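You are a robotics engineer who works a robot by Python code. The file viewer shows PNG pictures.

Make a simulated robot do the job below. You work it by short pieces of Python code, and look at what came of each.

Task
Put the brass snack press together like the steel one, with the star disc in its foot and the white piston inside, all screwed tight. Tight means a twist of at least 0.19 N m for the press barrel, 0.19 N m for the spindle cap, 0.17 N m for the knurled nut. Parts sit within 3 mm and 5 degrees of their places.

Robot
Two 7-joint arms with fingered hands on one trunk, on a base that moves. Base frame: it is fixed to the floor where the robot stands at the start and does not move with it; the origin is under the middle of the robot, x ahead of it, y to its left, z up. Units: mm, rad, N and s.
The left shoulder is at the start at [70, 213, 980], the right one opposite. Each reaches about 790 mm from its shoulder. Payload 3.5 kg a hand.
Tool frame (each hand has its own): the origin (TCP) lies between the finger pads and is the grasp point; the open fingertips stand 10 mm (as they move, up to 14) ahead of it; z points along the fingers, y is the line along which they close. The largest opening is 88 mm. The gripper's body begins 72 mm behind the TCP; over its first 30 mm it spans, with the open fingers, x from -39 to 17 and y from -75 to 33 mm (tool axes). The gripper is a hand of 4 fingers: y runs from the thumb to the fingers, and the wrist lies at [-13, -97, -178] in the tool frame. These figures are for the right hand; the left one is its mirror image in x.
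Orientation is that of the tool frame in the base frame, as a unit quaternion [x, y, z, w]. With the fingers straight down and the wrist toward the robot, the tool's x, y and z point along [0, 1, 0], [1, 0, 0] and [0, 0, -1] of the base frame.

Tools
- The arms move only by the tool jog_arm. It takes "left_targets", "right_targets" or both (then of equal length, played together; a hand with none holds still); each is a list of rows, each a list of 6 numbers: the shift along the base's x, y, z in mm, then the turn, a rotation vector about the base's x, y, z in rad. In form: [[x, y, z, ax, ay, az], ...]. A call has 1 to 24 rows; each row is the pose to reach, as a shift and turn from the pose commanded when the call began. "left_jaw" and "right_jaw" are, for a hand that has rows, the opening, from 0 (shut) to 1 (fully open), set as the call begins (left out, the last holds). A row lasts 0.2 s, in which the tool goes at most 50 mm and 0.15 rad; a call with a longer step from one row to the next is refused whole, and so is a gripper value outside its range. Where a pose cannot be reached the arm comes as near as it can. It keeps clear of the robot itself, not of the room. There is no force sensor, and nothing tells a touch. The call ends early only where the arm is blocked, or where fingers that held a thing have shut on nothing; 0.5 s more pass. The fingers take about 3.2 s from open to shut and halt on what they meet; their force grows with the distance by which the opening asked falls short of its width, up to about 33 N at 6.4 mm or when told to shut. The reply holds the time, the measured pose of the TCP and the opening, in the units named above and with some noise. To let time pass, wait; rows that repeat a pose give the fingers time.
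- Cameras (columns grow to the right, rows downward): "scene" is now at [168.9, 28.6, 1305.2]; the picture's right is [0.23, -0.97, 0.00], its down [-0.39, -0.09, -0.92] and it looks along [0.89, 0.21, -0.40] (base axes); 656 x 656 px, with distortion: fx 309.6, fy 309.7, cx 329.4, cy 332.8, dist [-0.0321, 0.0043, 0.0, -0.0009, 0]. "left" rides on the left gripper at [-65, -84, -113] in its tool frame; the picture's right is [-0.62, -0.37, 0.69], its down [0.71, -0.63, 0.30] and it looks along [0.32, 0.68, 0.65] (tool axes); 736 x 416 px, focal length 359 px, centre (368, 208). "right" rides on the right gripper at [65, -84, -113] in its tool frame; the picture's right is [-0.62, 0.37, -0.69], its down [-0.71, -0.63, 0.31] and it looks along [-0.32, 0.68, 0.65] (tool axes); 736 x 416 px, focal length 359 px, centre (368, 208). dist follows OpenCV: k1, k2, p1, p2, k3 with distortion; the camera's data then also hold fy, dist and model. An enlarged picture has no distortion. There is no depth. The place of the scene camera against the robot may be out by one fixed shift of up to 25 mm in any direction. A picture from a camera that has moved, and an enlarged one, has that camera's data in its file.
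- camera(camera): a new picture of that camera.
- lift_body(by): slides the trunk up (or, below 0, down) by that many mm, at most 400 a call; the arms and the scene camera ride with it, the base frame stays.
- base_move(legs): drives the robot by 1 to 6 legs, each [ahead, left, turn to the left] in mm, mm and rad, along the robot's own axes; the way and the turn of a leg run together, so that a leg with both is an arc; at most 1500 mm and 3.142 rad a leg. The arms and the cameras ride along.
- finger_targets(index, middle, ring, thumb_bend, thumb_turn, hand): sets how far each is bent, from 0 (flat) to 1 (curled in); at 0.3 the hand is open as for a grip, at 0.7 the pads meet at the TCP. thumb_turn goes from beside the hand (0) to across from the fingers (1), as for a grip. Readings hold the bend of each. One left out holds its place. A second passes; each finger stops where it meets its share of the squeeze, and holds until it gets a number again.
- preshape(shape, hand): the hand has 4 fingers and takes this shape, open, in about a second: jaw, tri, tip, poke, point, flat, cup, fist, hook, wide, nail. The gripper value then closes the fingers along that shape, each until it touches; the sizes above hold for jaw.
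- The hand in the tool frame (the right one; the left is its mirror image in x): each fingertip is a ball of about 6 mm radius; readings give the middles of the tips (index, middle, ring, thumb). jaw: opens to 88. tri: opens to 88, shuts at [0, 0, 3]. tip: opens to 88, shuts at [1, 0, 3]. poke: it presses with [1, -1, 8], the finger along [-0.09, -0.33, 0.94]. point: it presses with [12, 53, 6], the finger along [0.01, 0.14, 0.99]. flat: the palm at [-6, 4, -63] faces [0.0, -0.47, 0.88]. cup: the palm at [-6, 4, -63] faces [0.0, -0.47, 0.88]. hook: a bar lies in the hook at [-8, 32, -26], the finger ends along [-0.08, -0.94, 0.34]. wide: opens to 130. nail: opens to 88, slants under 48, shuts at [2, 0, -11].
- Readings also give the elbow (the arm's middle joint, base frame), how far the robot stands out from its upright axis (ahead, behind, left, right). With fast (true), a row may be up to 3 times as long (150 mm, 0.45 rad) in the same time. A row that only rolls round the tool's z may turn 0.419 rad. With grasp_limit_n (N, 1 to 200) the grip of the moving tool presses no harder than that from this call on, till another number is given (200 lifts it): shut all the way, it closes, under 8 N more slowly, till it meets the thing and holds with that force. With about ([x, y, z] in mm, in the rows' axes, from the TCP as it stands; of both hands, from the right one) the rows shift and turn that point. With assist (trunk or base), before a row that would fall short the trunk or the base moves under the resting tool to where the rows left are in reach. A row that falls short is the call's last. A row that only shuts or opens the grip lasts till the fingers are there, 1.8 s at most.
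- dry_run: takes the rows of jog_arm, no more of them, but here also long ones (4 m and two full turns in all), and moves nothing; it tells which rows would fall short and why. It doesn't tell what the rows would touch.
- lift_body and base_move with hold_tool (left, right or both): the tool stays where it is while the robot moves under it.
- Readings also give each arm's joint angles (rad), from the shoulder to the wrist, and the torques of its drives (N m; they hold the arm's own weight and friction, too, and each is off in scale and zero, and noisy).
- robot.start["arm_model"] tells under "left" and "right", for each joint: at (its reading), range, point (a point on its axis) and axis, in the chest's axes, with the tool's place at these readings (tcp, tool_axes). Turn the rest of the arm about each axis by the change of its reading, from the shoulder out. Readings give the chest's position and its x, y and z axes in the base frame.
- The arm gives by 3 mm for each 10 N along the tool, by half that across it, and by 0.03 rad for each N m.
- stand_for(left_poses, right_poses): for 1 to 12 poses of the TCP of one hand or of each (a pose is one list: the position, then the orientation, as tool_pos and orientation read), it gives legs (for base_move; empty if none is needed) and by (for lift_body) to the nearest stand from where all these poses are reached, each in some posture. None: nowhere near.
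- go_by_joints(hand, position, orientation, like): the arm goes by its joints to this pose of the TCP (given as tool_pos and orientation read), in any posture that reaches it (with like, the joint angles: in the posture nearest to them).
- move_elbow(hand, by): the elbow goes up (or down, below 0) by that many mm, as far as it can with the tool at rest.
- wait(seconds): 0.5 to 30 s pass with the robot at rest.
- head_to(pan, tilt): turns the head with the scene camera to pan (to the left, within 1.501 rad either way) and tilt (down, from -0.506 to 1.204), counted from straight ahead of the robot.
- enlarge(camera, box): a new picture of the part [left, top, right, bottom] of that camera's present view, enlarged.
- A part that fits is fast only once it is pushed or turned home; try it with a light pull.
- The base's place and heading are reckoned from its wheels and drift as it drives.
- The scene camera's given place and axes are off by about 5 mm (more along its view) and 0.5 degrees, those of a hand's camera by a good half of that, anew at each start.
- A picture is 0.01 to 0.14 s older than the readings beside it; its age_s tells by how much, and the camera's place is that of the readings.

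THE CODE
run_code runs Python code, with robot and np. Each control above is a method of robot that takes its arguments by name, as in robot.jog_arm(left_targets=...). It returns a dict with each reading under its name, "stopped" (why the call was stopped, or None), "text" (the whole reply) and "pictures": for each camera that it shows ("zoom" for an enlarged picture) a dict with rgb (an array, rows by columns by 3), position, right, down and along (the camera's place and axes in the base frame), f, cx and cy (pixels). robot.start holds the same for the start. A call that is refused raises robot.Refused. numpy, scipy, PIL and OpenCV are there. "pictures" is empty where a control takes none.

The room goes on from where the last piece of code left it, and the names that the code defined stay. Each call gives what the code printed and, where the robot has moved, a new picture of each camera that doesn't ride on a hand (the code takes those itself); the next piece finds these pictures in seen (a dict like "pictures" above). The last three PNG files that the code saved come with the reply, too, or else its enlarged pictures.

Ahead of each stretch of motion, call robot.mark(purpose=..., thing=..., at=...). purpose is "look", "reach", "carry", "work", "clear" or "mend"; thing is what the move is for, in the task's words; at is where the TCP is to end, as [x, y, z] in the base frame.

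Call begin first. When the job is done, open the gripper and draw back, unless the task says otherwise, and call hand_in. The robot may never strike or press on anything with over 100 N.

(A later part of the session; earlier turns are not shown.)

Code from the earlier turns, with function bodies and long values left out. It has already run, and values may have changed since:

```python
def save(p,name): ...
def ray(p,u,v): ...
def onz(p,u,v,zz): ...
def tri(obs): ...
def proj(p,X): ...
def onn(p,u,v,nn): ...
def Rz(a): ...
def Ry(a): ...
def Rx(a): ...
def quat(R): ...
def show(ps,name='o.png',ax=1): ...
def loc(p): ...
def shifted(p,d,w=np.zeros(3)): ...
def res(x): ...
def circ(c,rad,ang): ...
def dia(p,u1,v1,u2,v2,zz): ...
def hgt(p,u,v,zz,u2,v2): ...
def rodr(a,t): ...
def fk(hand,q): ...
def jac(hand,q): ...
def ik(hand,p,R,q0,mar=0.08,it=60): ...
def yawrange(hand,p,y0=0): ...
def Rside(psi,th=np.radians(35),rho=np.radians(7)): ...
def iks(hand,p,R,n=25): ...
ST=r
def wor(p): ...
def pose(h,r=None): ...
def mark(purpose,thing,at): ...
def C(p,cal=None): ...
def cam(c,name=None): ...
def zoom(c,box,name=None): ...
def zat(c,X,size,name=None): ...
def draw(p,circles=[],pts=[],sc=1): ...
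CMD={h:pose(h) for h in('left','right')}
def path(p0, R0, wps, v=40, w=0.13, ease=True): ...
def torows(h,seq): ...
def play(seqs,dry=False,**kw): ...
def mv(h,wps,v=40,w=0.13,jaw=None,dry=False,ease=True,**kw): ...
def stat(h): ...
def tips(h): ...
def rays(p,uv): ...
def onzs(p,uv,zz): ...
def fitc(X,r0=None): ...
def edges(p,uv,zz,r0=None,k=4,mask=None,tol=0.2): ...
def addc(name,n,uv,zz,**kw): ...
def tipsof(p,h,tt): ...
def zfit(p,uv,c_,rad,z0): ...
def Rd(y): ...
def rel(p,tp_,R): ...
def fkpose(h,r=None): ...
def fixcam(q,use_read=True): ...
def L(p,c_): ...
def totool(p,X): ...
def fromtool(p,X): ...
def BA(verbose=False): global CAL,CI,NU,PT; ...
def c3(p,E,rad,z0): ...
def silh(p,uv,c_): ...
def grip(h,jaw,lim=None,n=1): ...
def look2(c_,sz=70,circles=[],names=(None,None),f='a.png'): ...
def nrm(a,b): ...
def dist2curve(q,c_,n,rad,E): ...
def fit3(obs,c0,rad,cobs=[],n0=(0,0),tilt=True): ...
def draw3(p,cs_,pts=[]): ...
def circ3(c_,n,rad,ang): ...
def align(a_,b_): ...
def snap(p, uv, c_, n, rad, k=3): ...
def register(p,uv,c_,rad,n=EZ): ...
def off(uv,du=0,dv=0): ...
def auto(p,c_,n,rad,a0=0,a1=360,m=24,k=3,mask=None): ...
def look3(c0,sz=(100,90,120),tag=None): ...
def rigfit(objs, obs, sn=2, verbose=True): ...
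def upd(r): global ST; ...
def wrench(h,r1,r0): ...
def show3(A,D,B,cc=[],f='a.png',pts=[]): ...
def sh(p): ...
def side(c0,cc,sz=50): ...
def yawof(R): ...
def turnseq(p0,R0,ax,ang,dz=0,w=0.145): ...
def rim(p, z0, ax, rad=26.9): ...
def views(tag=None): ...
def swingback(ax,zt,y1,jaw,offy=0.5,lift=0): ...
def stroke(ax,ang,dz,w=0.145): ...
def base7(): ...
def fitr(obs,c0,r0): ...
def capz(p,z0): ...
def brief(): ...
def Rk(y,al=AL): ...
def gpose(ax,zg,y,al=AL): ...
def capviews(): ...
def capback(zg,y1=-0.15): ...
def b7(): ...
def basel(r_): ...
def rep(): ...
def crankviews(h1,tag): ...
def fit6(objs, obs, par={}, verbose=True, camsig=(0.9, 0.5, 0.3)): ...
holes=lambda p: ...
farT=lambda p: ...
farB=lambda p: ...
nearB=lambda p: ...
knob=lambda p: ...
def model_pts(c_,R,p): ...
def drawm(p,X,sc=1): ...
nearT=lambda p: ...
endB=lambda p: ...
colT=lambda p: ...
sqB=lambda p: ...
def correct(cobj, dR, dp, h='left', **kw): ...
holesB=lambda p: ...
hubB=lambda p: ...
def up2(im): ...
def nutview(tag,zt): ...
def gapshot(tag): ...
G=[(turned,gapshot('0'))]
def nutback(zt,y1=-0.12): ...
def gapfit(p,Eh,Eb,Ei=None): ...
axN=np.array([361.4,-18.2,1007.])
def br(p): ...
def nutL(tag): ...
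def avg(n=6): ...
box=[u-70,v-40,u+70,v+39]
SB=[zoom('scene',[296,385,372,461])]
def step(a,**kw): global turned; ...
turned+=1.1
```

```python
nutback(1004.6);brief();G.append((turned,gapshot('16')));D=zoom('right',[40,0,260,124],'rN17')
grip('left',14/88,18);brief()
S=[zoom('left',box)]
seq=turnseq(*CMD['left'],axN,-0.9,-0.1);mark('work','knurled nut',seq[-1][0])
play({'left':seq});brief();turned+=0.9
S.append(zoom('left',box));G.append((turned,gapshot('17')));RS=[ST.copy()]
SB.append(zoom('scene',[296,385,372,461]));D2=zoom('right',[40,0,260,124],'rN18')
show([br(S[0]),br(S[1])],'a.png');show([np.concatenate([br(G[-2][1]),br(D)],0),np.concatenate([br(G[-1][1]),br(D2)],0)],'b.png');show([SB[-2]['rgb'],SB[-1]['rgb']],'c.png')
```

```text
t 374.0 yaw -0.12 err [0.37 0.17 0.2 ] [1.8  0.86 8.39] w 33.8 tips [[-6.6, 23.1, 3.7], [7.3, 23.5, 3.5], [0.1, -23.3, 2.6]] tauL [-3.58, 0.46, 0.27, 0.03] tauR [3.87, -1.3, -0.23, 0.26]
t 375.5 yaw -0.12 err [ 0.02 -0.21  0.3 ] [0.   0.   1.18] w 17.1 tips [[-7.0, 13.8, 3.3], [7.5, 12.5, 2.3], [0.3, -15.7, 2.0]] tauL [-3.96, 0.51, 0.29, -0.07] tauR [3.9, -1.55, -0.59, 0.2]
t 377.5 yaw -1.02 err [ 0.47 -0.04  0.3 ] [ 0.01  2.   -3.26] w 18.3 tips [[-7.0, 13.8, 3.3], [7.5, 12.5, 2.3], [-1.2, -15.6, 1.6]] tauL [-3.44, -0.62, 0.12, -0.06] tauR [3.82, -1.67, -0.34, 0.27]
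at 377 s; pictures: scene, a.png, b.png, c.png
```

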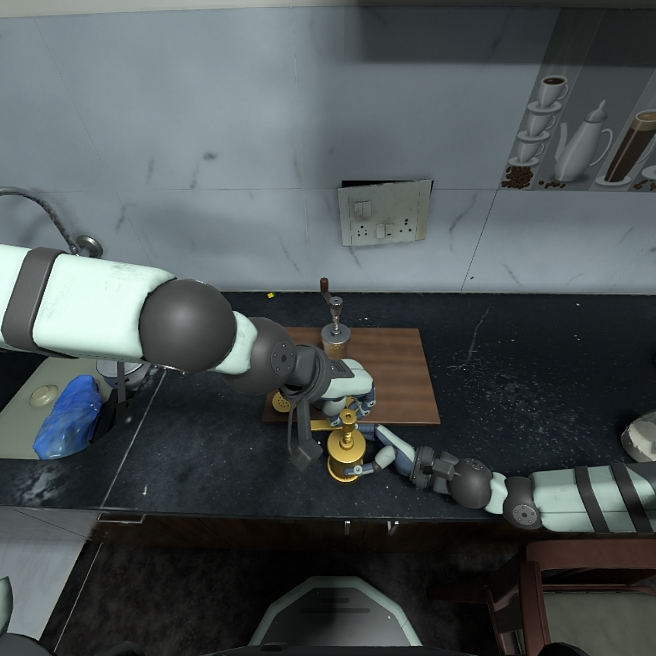

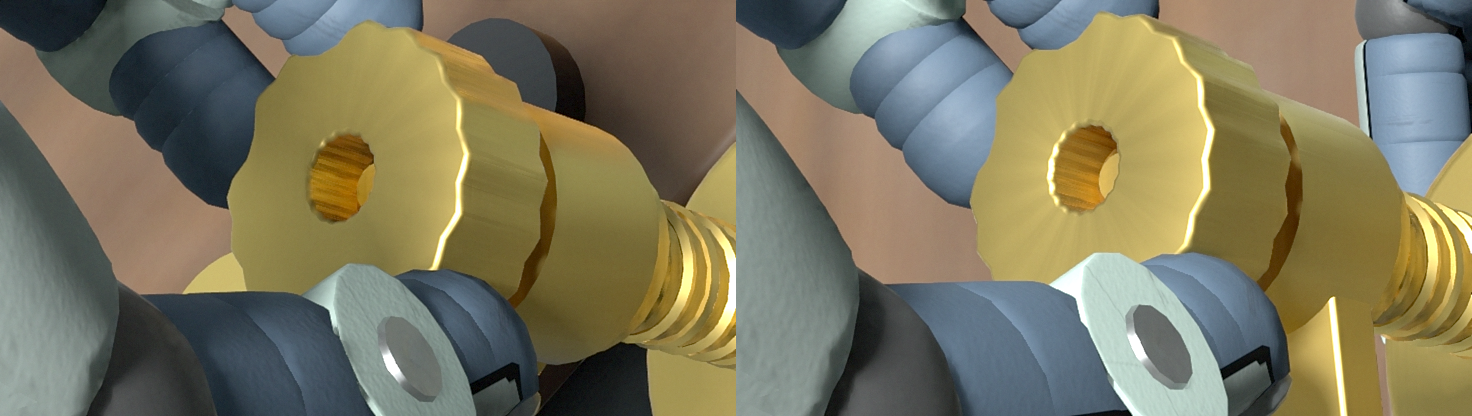

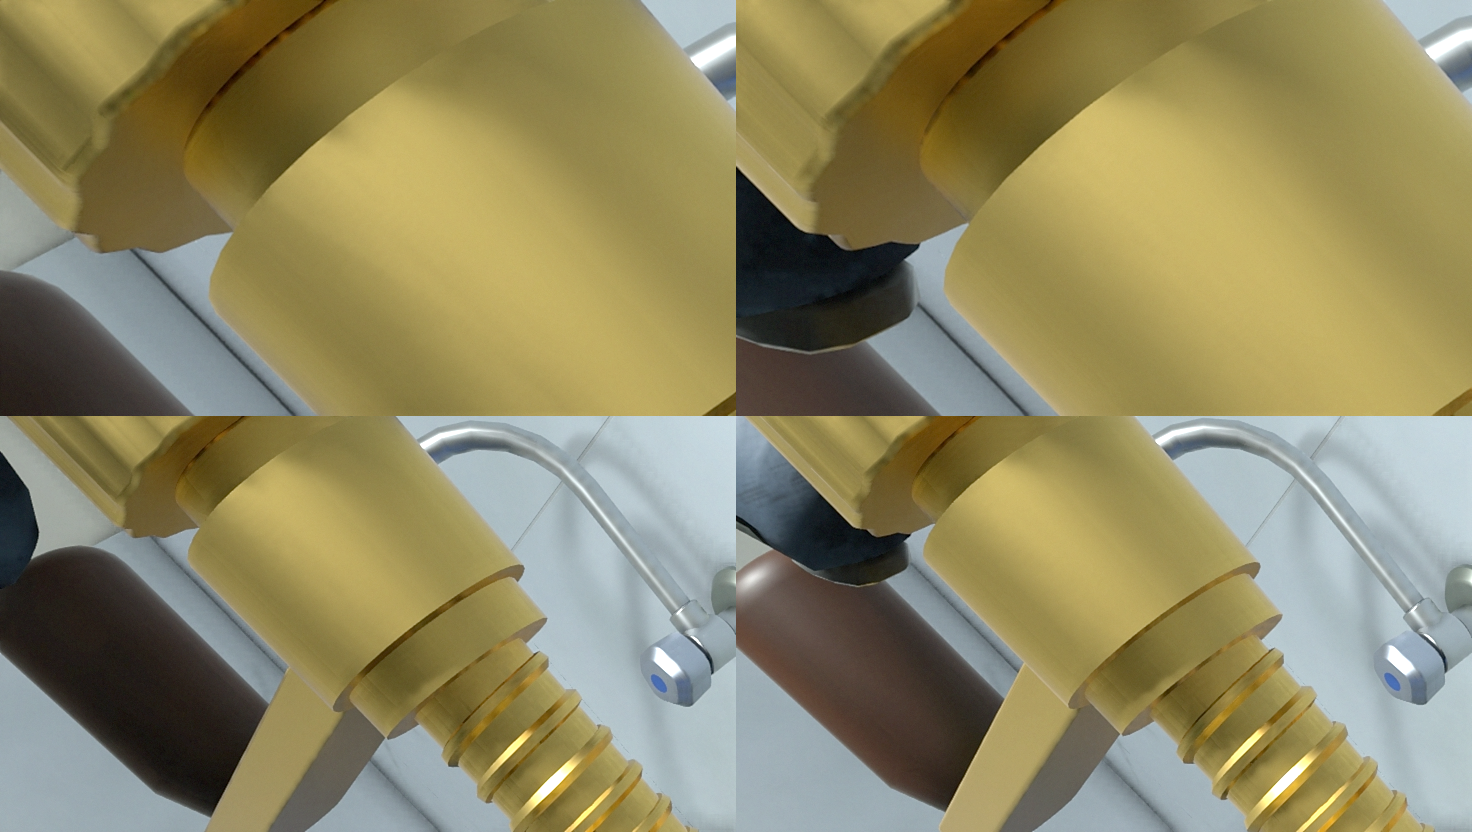

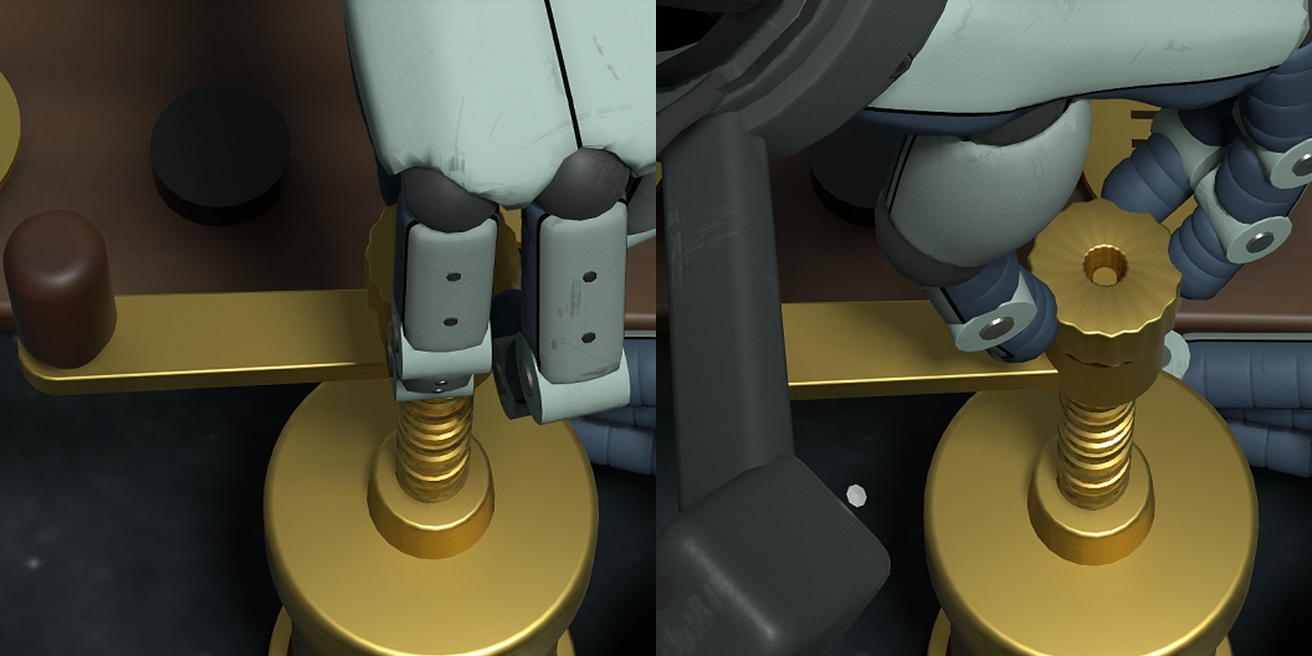

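```python
step(0.55)
show([br(G[-2][1]),br(G[-1][1])],'c.png')
```

```text
t 379.1 yaw -1.57 err [-0.27  0.14  0.3 ] [3.02 3.3  0.55] w 18.6 tips [[-7.0, 13.8, 3.3], [7.9, 13.4, 3.2], [-0.1, -16.3, 2.0]] tauL [-2.06, -0.8, -0.43, -0.03] tauR [4.06, -1.73, -0.34, 0.28]
24.03 L [-3.28  0.16  0.06  0.01 -0.11 -0.  ] R [-1.75 -3.13  1.26 -0.13  0.02 -0.2 ]
at 379 s; pictures: scene, a.png, b.png, c.png
```

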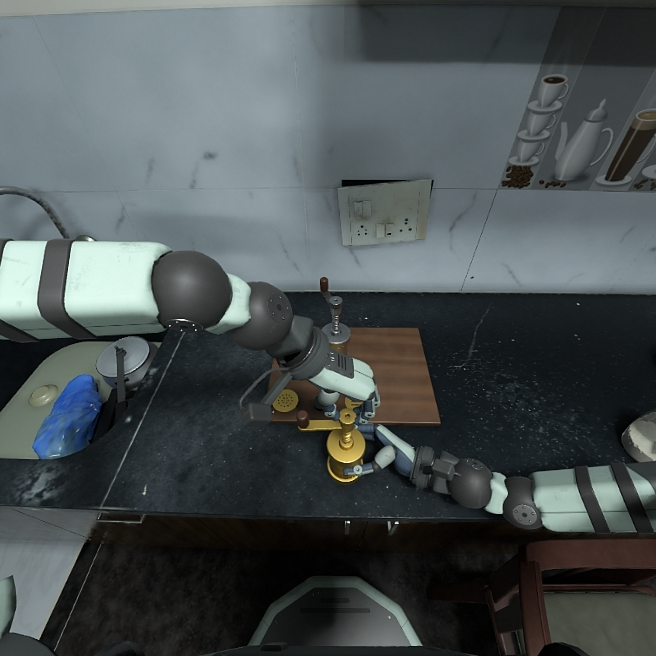

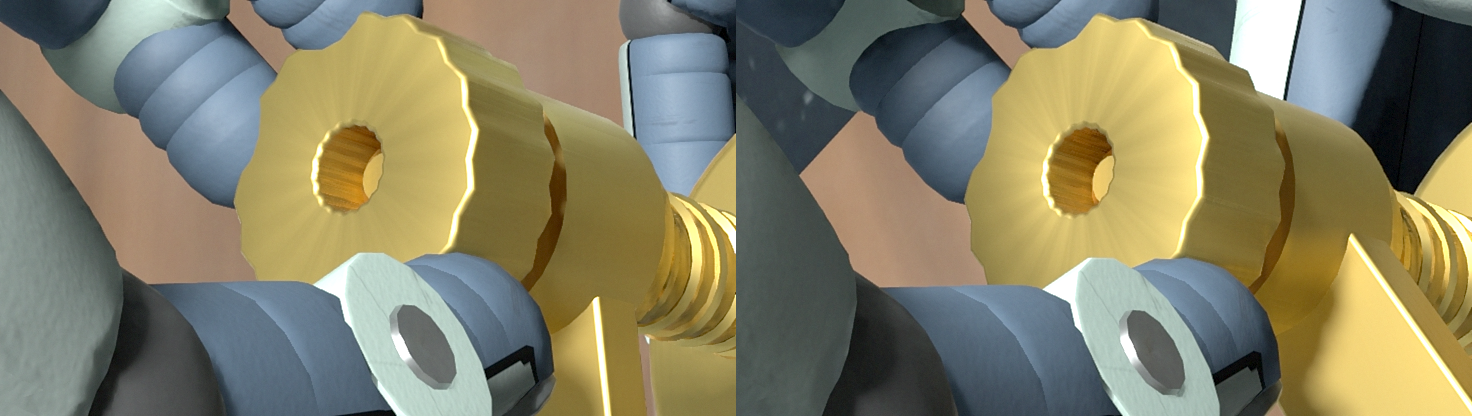

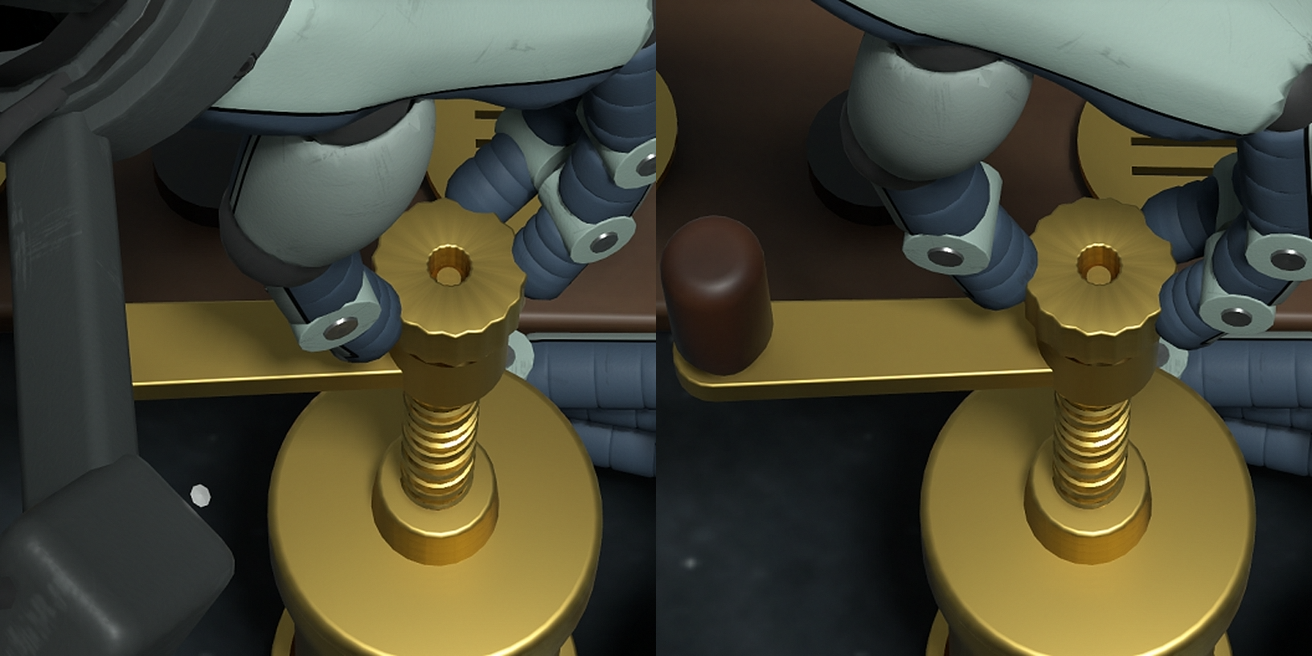

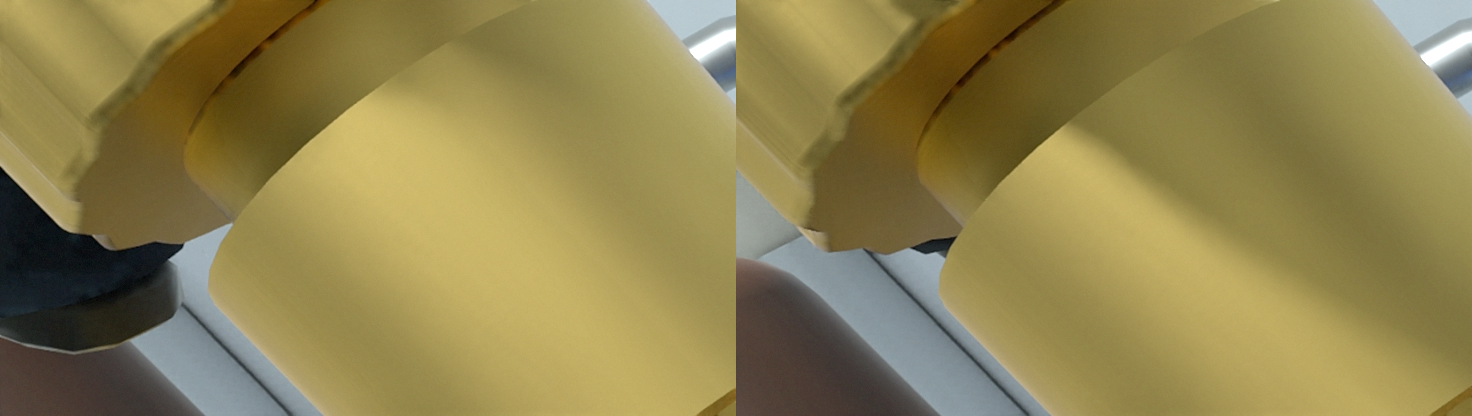

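```python
step(1.0)
show([br(G[-2][1]),br(G[-1][1])],'c.png')
```

```text
t 381.7 yaw -2.57 err [ 0.52 -1.1   1.5 ] [-2.81 -2.85 -0.25] w 17.4 tips [[-7.0, 13.8, 3.3], [6.6, 12.8, 2.0], [-1.2, -16.1, 1.7]] tauL [-3.69, -0.32, -0.63, 0.06] tauR [3.76, -1.39, -0.46, 0.24]
25.03 L [ 3.82  5.7   4.67 -0.32  0.26  0.14] R [-1.44 -3.66  0.18 -0.08  0.04  0.17]
at 382 s; pictures: scene, a.png, b.png, c.png
```

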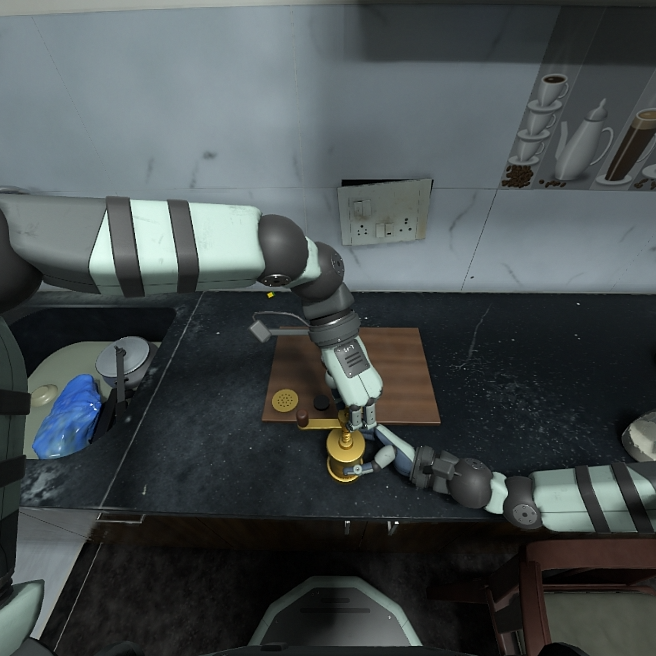

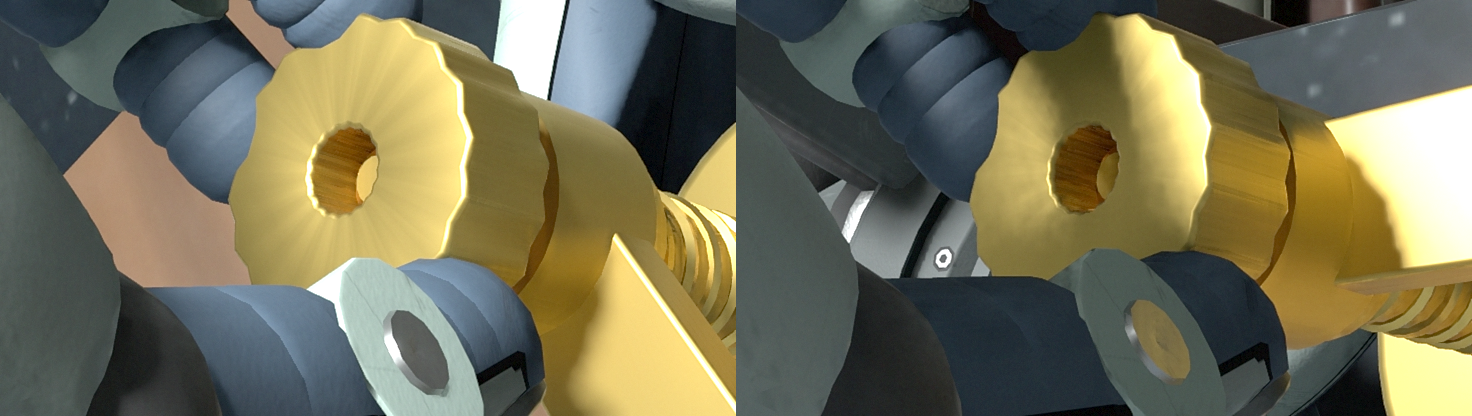

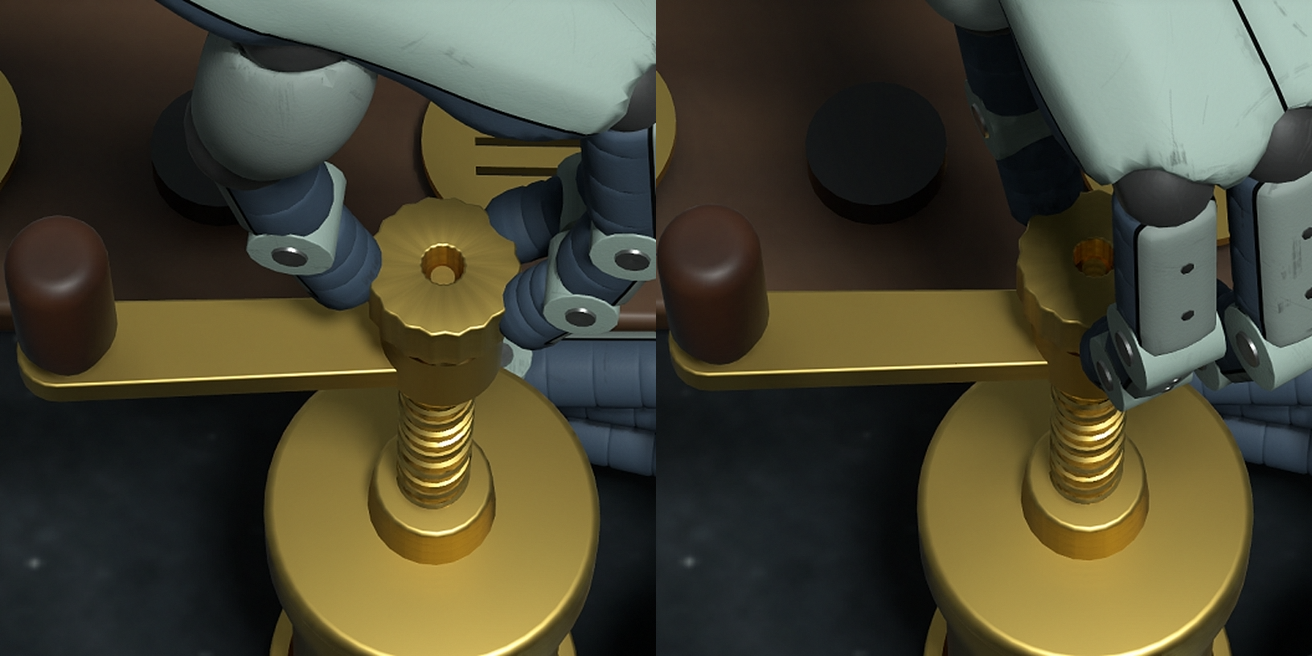

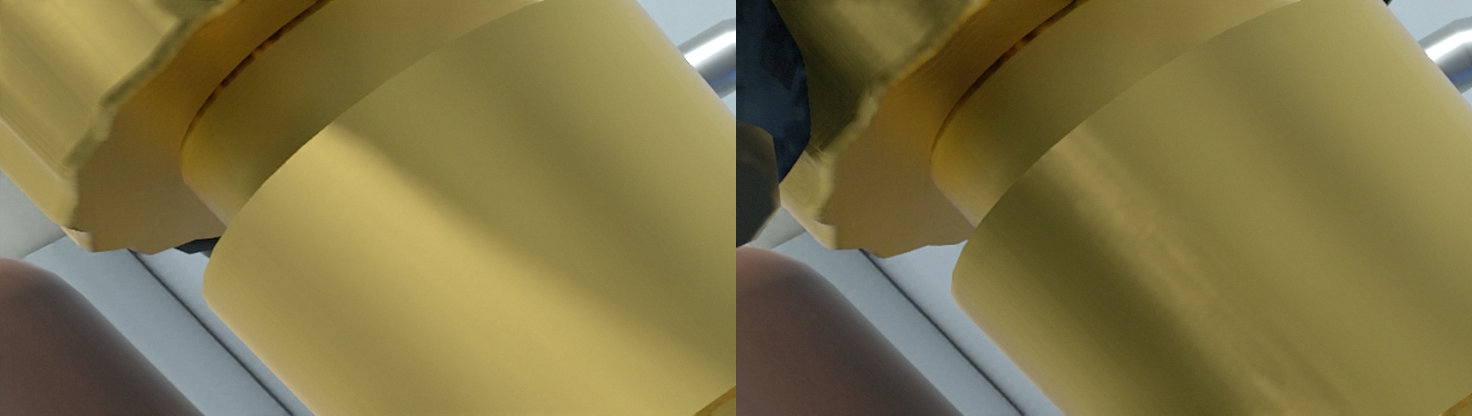

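```python
step(0.25)
show([br(G[-2][1]),br(G[-1][1])],'c.png')
```

```text
t 383.0 yaw -2.82 err [ 0.44 -0.61  1.6 ] [-1.24  1.57  3.41] w 16.7 tips [[-7.0, 13.8, 3.3], [6.6, 12.8, 2.0], [-1.2, -16.1, 1.7]] tauL [-3.44, -0.1, -0.6, 0.05] tauR [3.88, -1.25, -0.36, 0.24]
25.28 L [-0.34  0.98  1.16  0.11 -0.3  -0.06] R [-2.25 -4.79  0.38 -0.21  0.08  0.06]
at 383 s; pictures: scene, a.png, b.png, c.png
```

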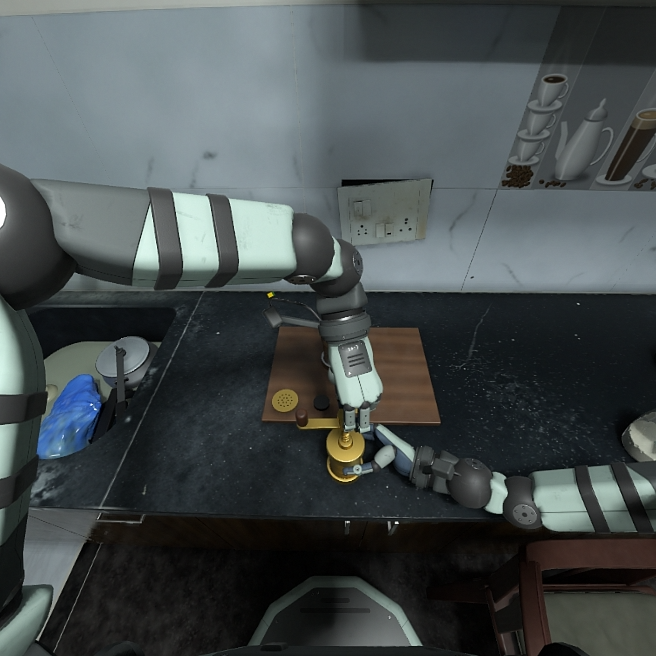

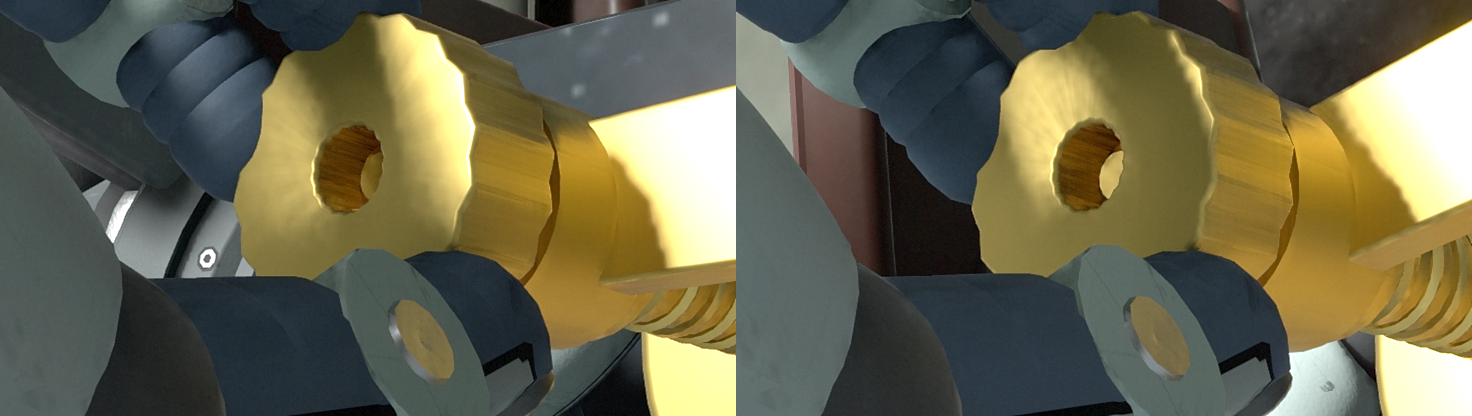

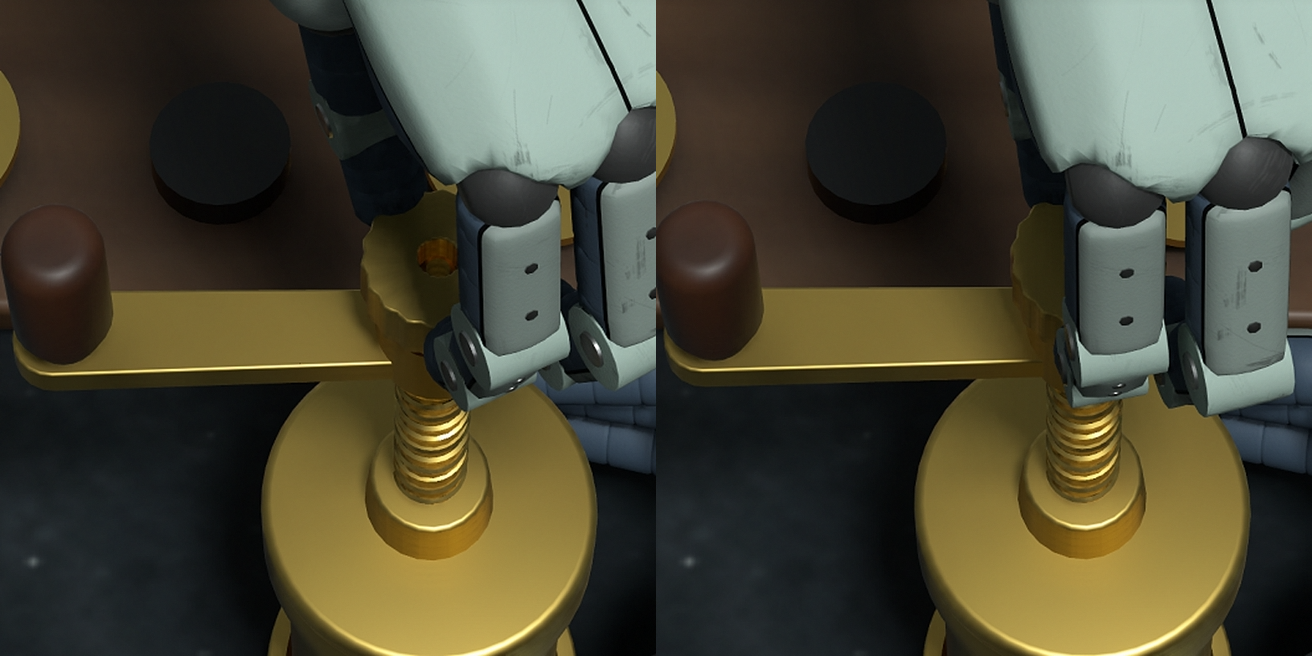

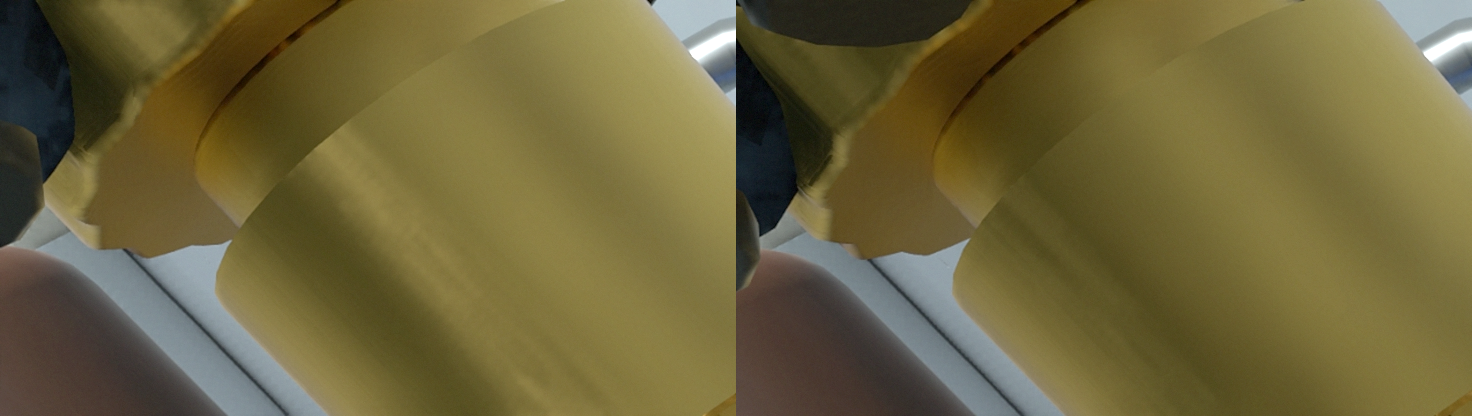

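```python
step(0.28)
show([br(G[-2][1]),br(G[-1][1])],'c.png')
```

```text
t 384.3 yaw -3.1 err [ 0.34 -1.69  0.5 ] [0.44 7.2  3.65] w 17.0 tips [[-8.9, 13.9, 3.2], [8.1, 12.5, 1.4], [-1.1, -14.8, 2.0]] tauL [-4.03, -0.04, -0.47, -0.04] tauR [3.68, -1.4, -0.41, 0.2]
25.56 L [ 2.95  1.99 -0.8  -0.2   0.3   0.  ] R [-2.25 -3.17 -0.46  0.01 -0.05 -0.09]
at 384 s; pictures: scene, a.png, b.png, c.png
```

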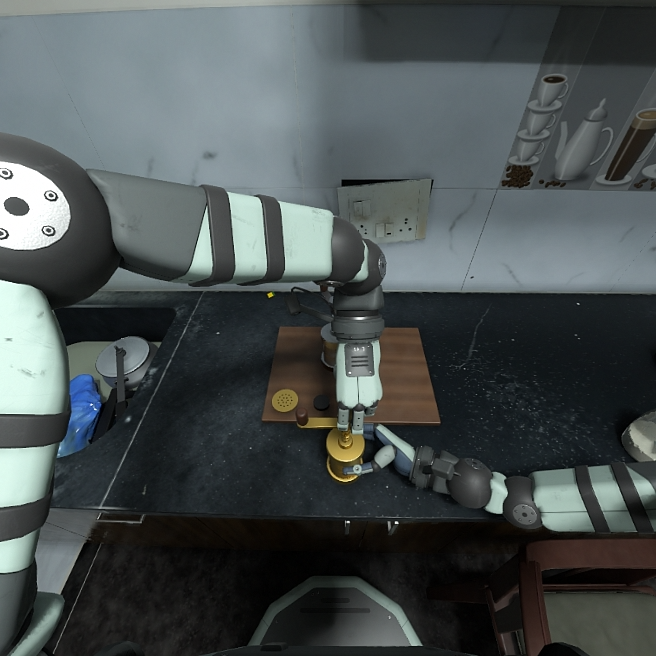

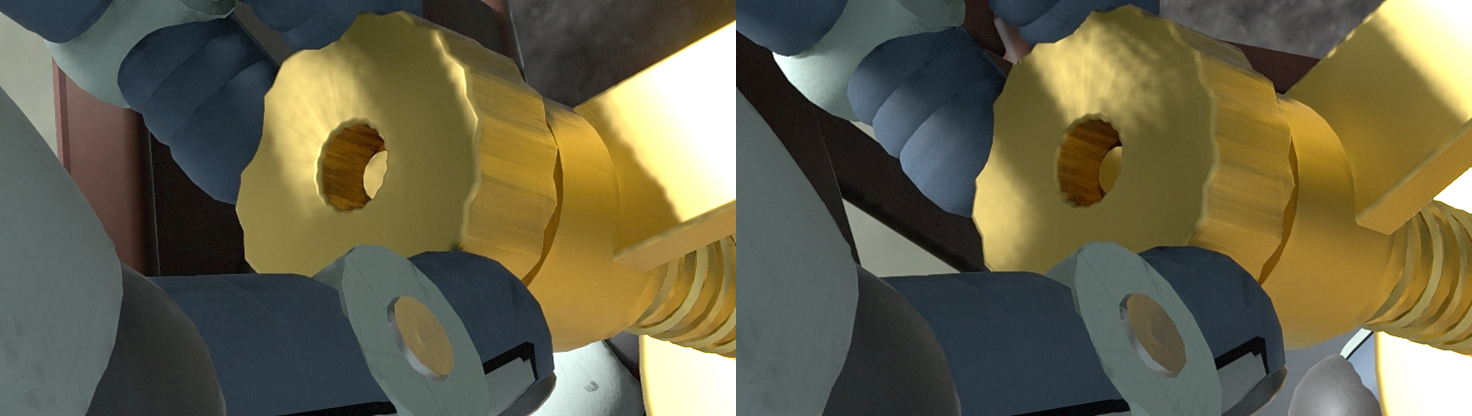

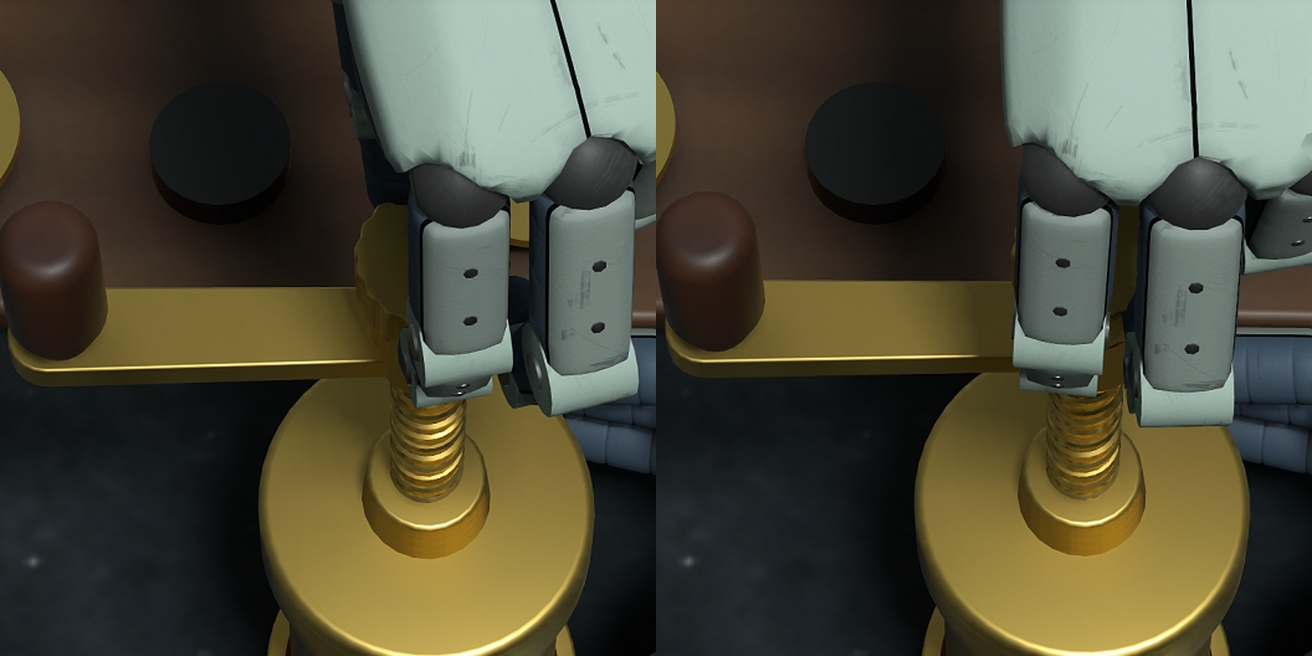

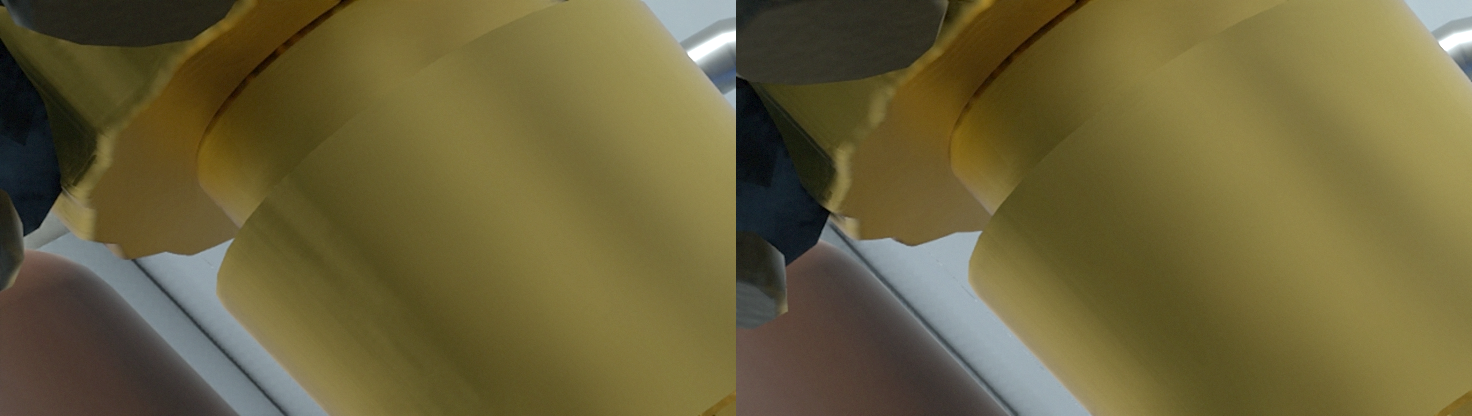

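```python
rs=[robot.camera(camera='right') for _ in range(3)]
print([r_.get('left_joint torques') for r_ in rs], ST['left_joint torques'])
rb=ST.copy()
mark('work','knurled nut',np.r_[axN[:2],1004.3])
grip('left',33/88);brief();print('released',wrench('left',rb,ST),wrench('right',rb,ST))
p0,R0=CMD['left'];y0=-3.1;y1=-1.15
p1=np.r_[axN[:2],1004.0]-Rd(y1)@np.array([0,0.4,0]);n=6;st=np.r_[.4,np.ones(n-1),.6];ts=np.cumsum(st)/st.sum()
seq=[(p1,Rd(y0+0.02))]+[(p1,Rd(y0+0.02+(y1-y0-0.02)*t)) for t in ts]
play({'left':seq});brief();rfree=ST.copy()
S=[zoom('left',box)];SB.append(zoom('scene',[296,385,372,461]));G.append((turned,gapshot('18')))
show([br(S[0]),br(G[-1][1])],'a.png');show([SB[-2]['rgb'],SB[-1]['rgb']],'b.png')
```

```text
[None, None, None] [10.48, 3.77, 2.27, -4.03, -0.04, -0.47, -0.04]
t 385.9 yaw -3.1 err [ 0.11 -0.37  0.2 ] [3.17 6.47 1.88] w 32.9 tips [[-7.1, 22.1, 3.9], [7.2, 22.2, 3.5], [0.4, -23.4, 2.0]] tauL [-4.48, -0.27, -0.52, 0.0] tauR [3.51, -1.72, -0.27, 0.23]
released [ 0.06  1.34 -1.39  0.11 -0.11 -0.16] [-2.5  -1.99 -0.41  0.02 -0.02 -0.13]
t 388.0 yaw -1.15 err [ 0.3  -0.12  1.3 ] [-5.99  0.41  4.89] w 33.0 tips [[-7.1, 22.1, 3.9], [7.0, 21.8, 2.9], [0.4, -23.4, 2.0]] tauL [-3.17, -0.72, 0.12, 0.02] tauR [3.92, -1.52, -0.31, 0.28]
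at 388 s; pictures: scene, a.png, b.png
```

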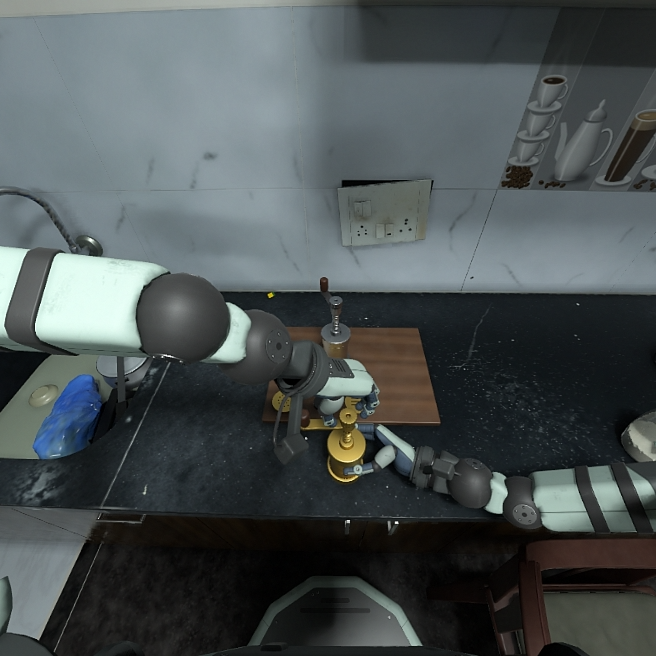

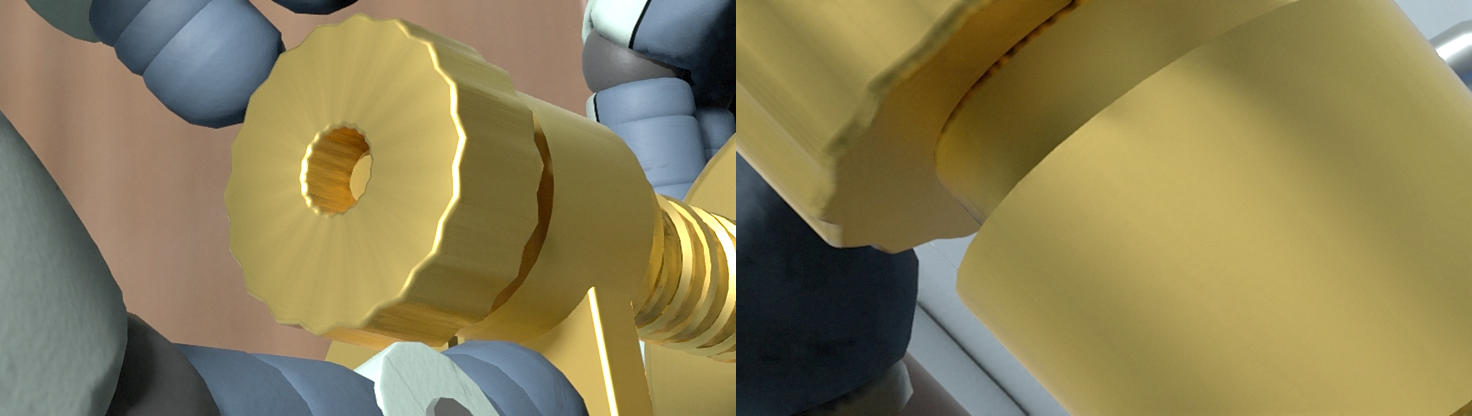

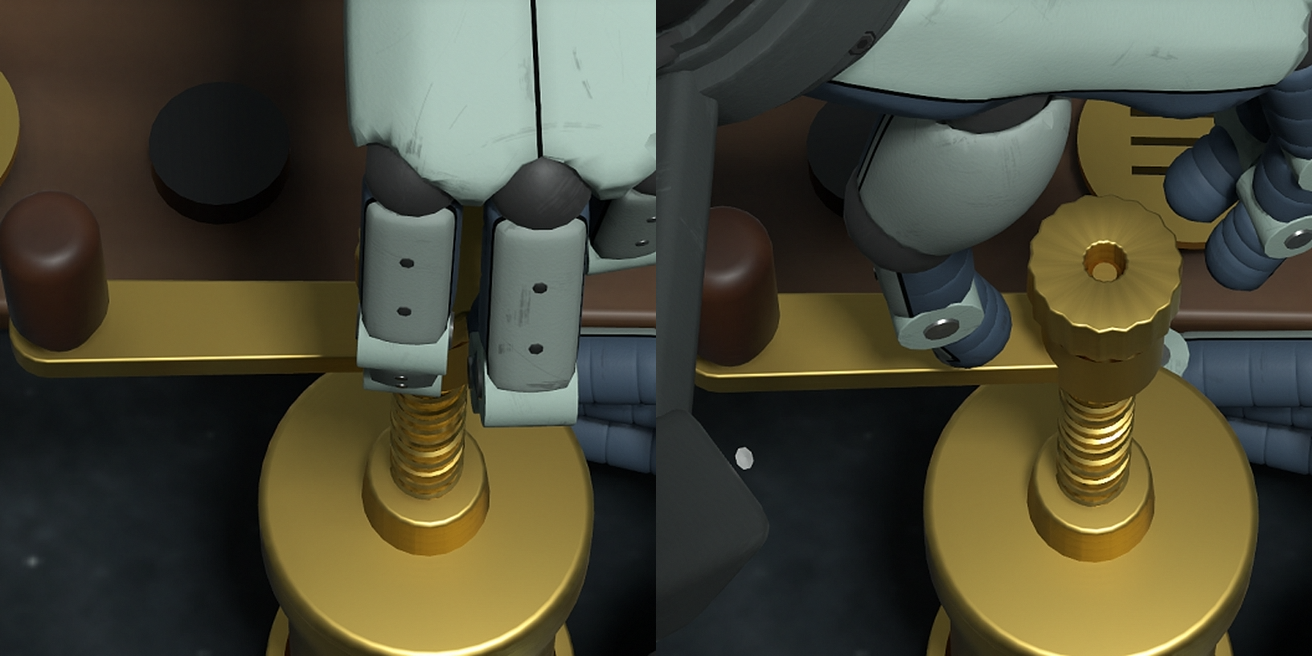

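```python
grip('left',11/88,30);brief();RS=[ST.copy()];print(wrench('left',ST,rfree))
S=[zoom('left',box)];SB.append(zoom('scene',[296,385,372,461]))
step(0.3);print('vs free',wrench('left',ST,rfree))
```

```text
t 389.3 yaw -1.15 err [0.54 0.08 1.  ] [-6.12 -1.58  2.18] w 13.5 tips [[-8.3, 12.9, 3.5], [4.7, 13.1, 3.0], [-2.0, -15.0, 1.8]] tauL [-3.24, -0.87, 0.16, 0.04] tauR [3.95, -1.74, -0.2, 0.23]
[ 0.59 -0.14 -0.67 -0.19  0.09 -0.07]
t 390.4 yaw -1.45 err [ 1.1  -1.31  0.6 ] [-1.95  0.43  2.01] w 14.6 tips [[-6.8, 14.0, 3.7], [7.5, 11.1, 2.7], [-1.2, -14.7, 1.9]] tauL [-1.51, -1.17, -0.61, -0.05] tauR [3.43, -1.81, -0.03, 0.26]
25.86 L [-4.25  1.99  2.02 -0.1  -0.15 -0.15] R [ 1.58  0.51 -0.67  0.06  0.02  0.11]
vs free [-3.79  1.89  1.42 -0.3  -0.06 -0.19]
at 390 s; pictures: scene, a.png, b.png
```

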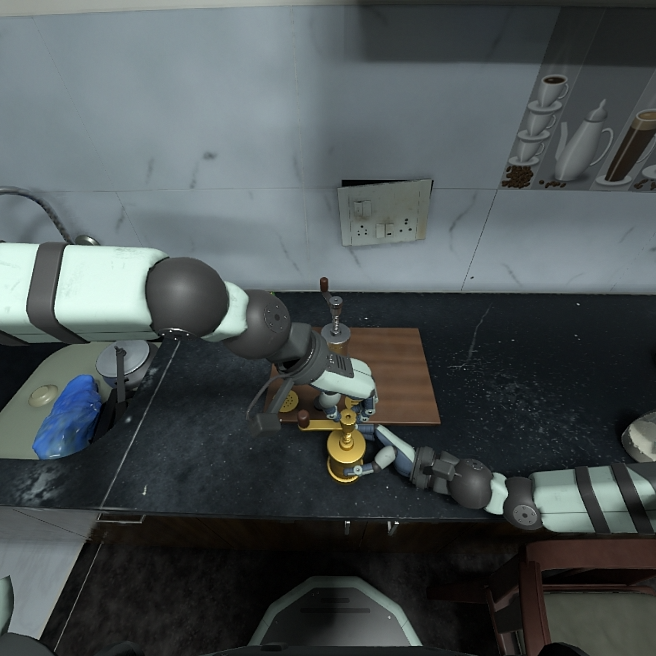

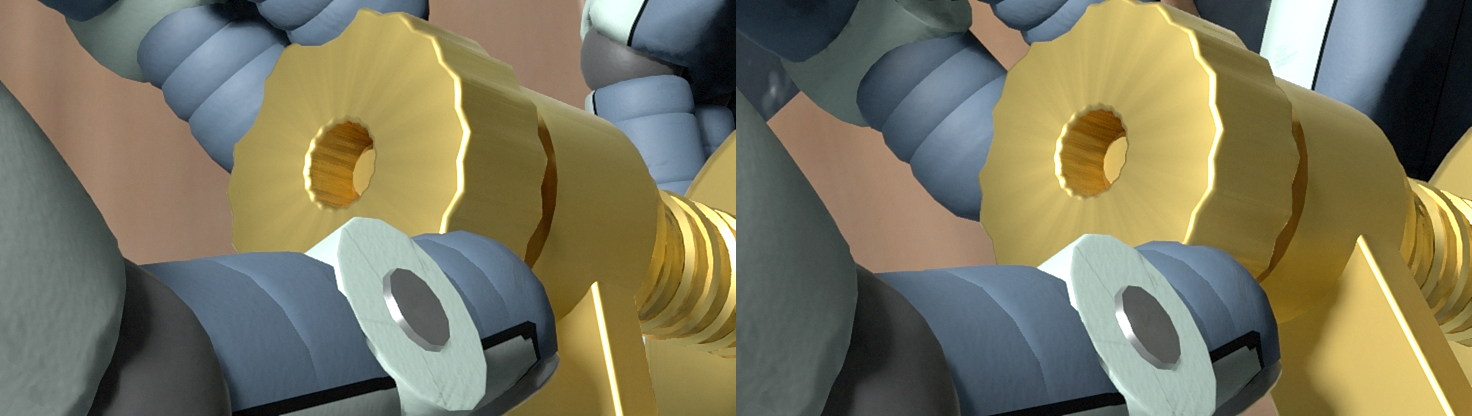

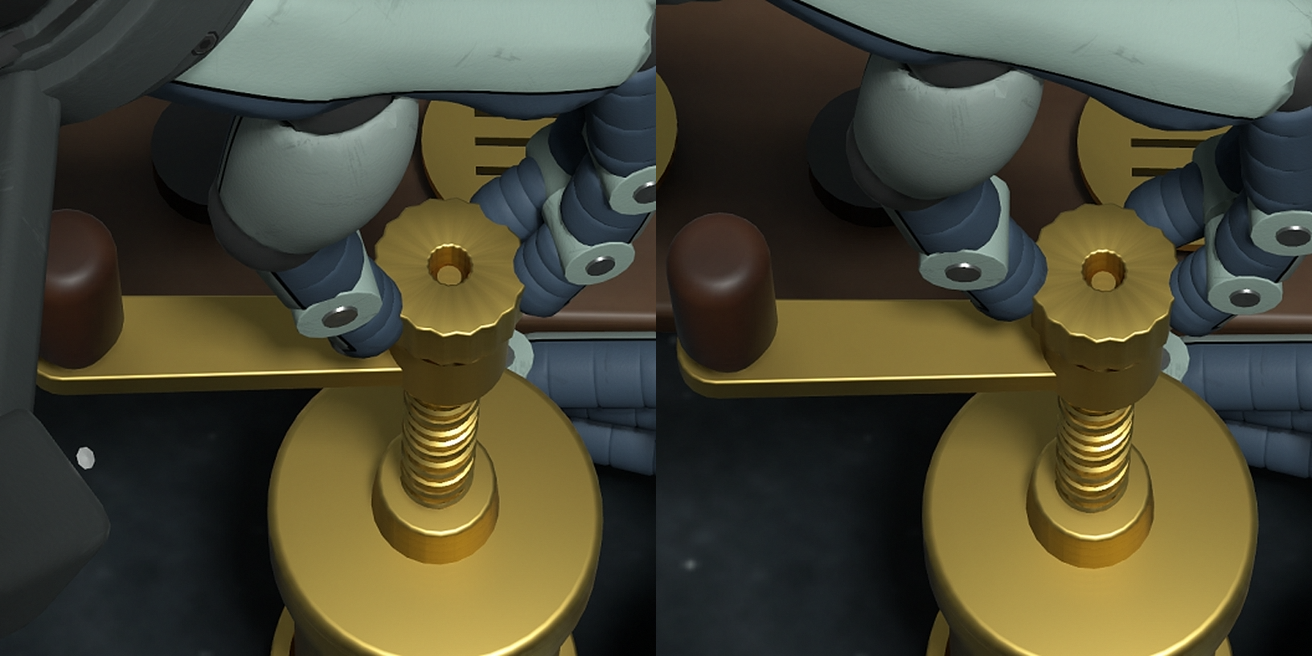

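```python
step(0.3);print('vs free',wrench('left',ST,rfree))
show([br(G[-2][1]),br(G[-1][1])],'c.png')
```

```text
t 391.7 yaw -1.75 err [1.03 0.08 0.4 ] [-3.31 -3.01  5.41] w 14.4 tips [[-8.3, 15.0, 3.6], [6.8, 10.9, 3.7], [-2.1, -14.1, 2.7]] tauL [-0.88, -0.8, -0.9, -0.04] tauR [3.22, -1.73, 0.05, 0.27]
26.16 L [-1.45  1.57  0.25  0.12 -0.1   0.02] R [ 1.95 -0.63 -0.73 -0.01  0.08  0.25]
vs free [-5.15  3.1   1.44 -0.21 -0.17 -0.12]
at 392 s; pictures: scene, a.png, b.png, c.png
```

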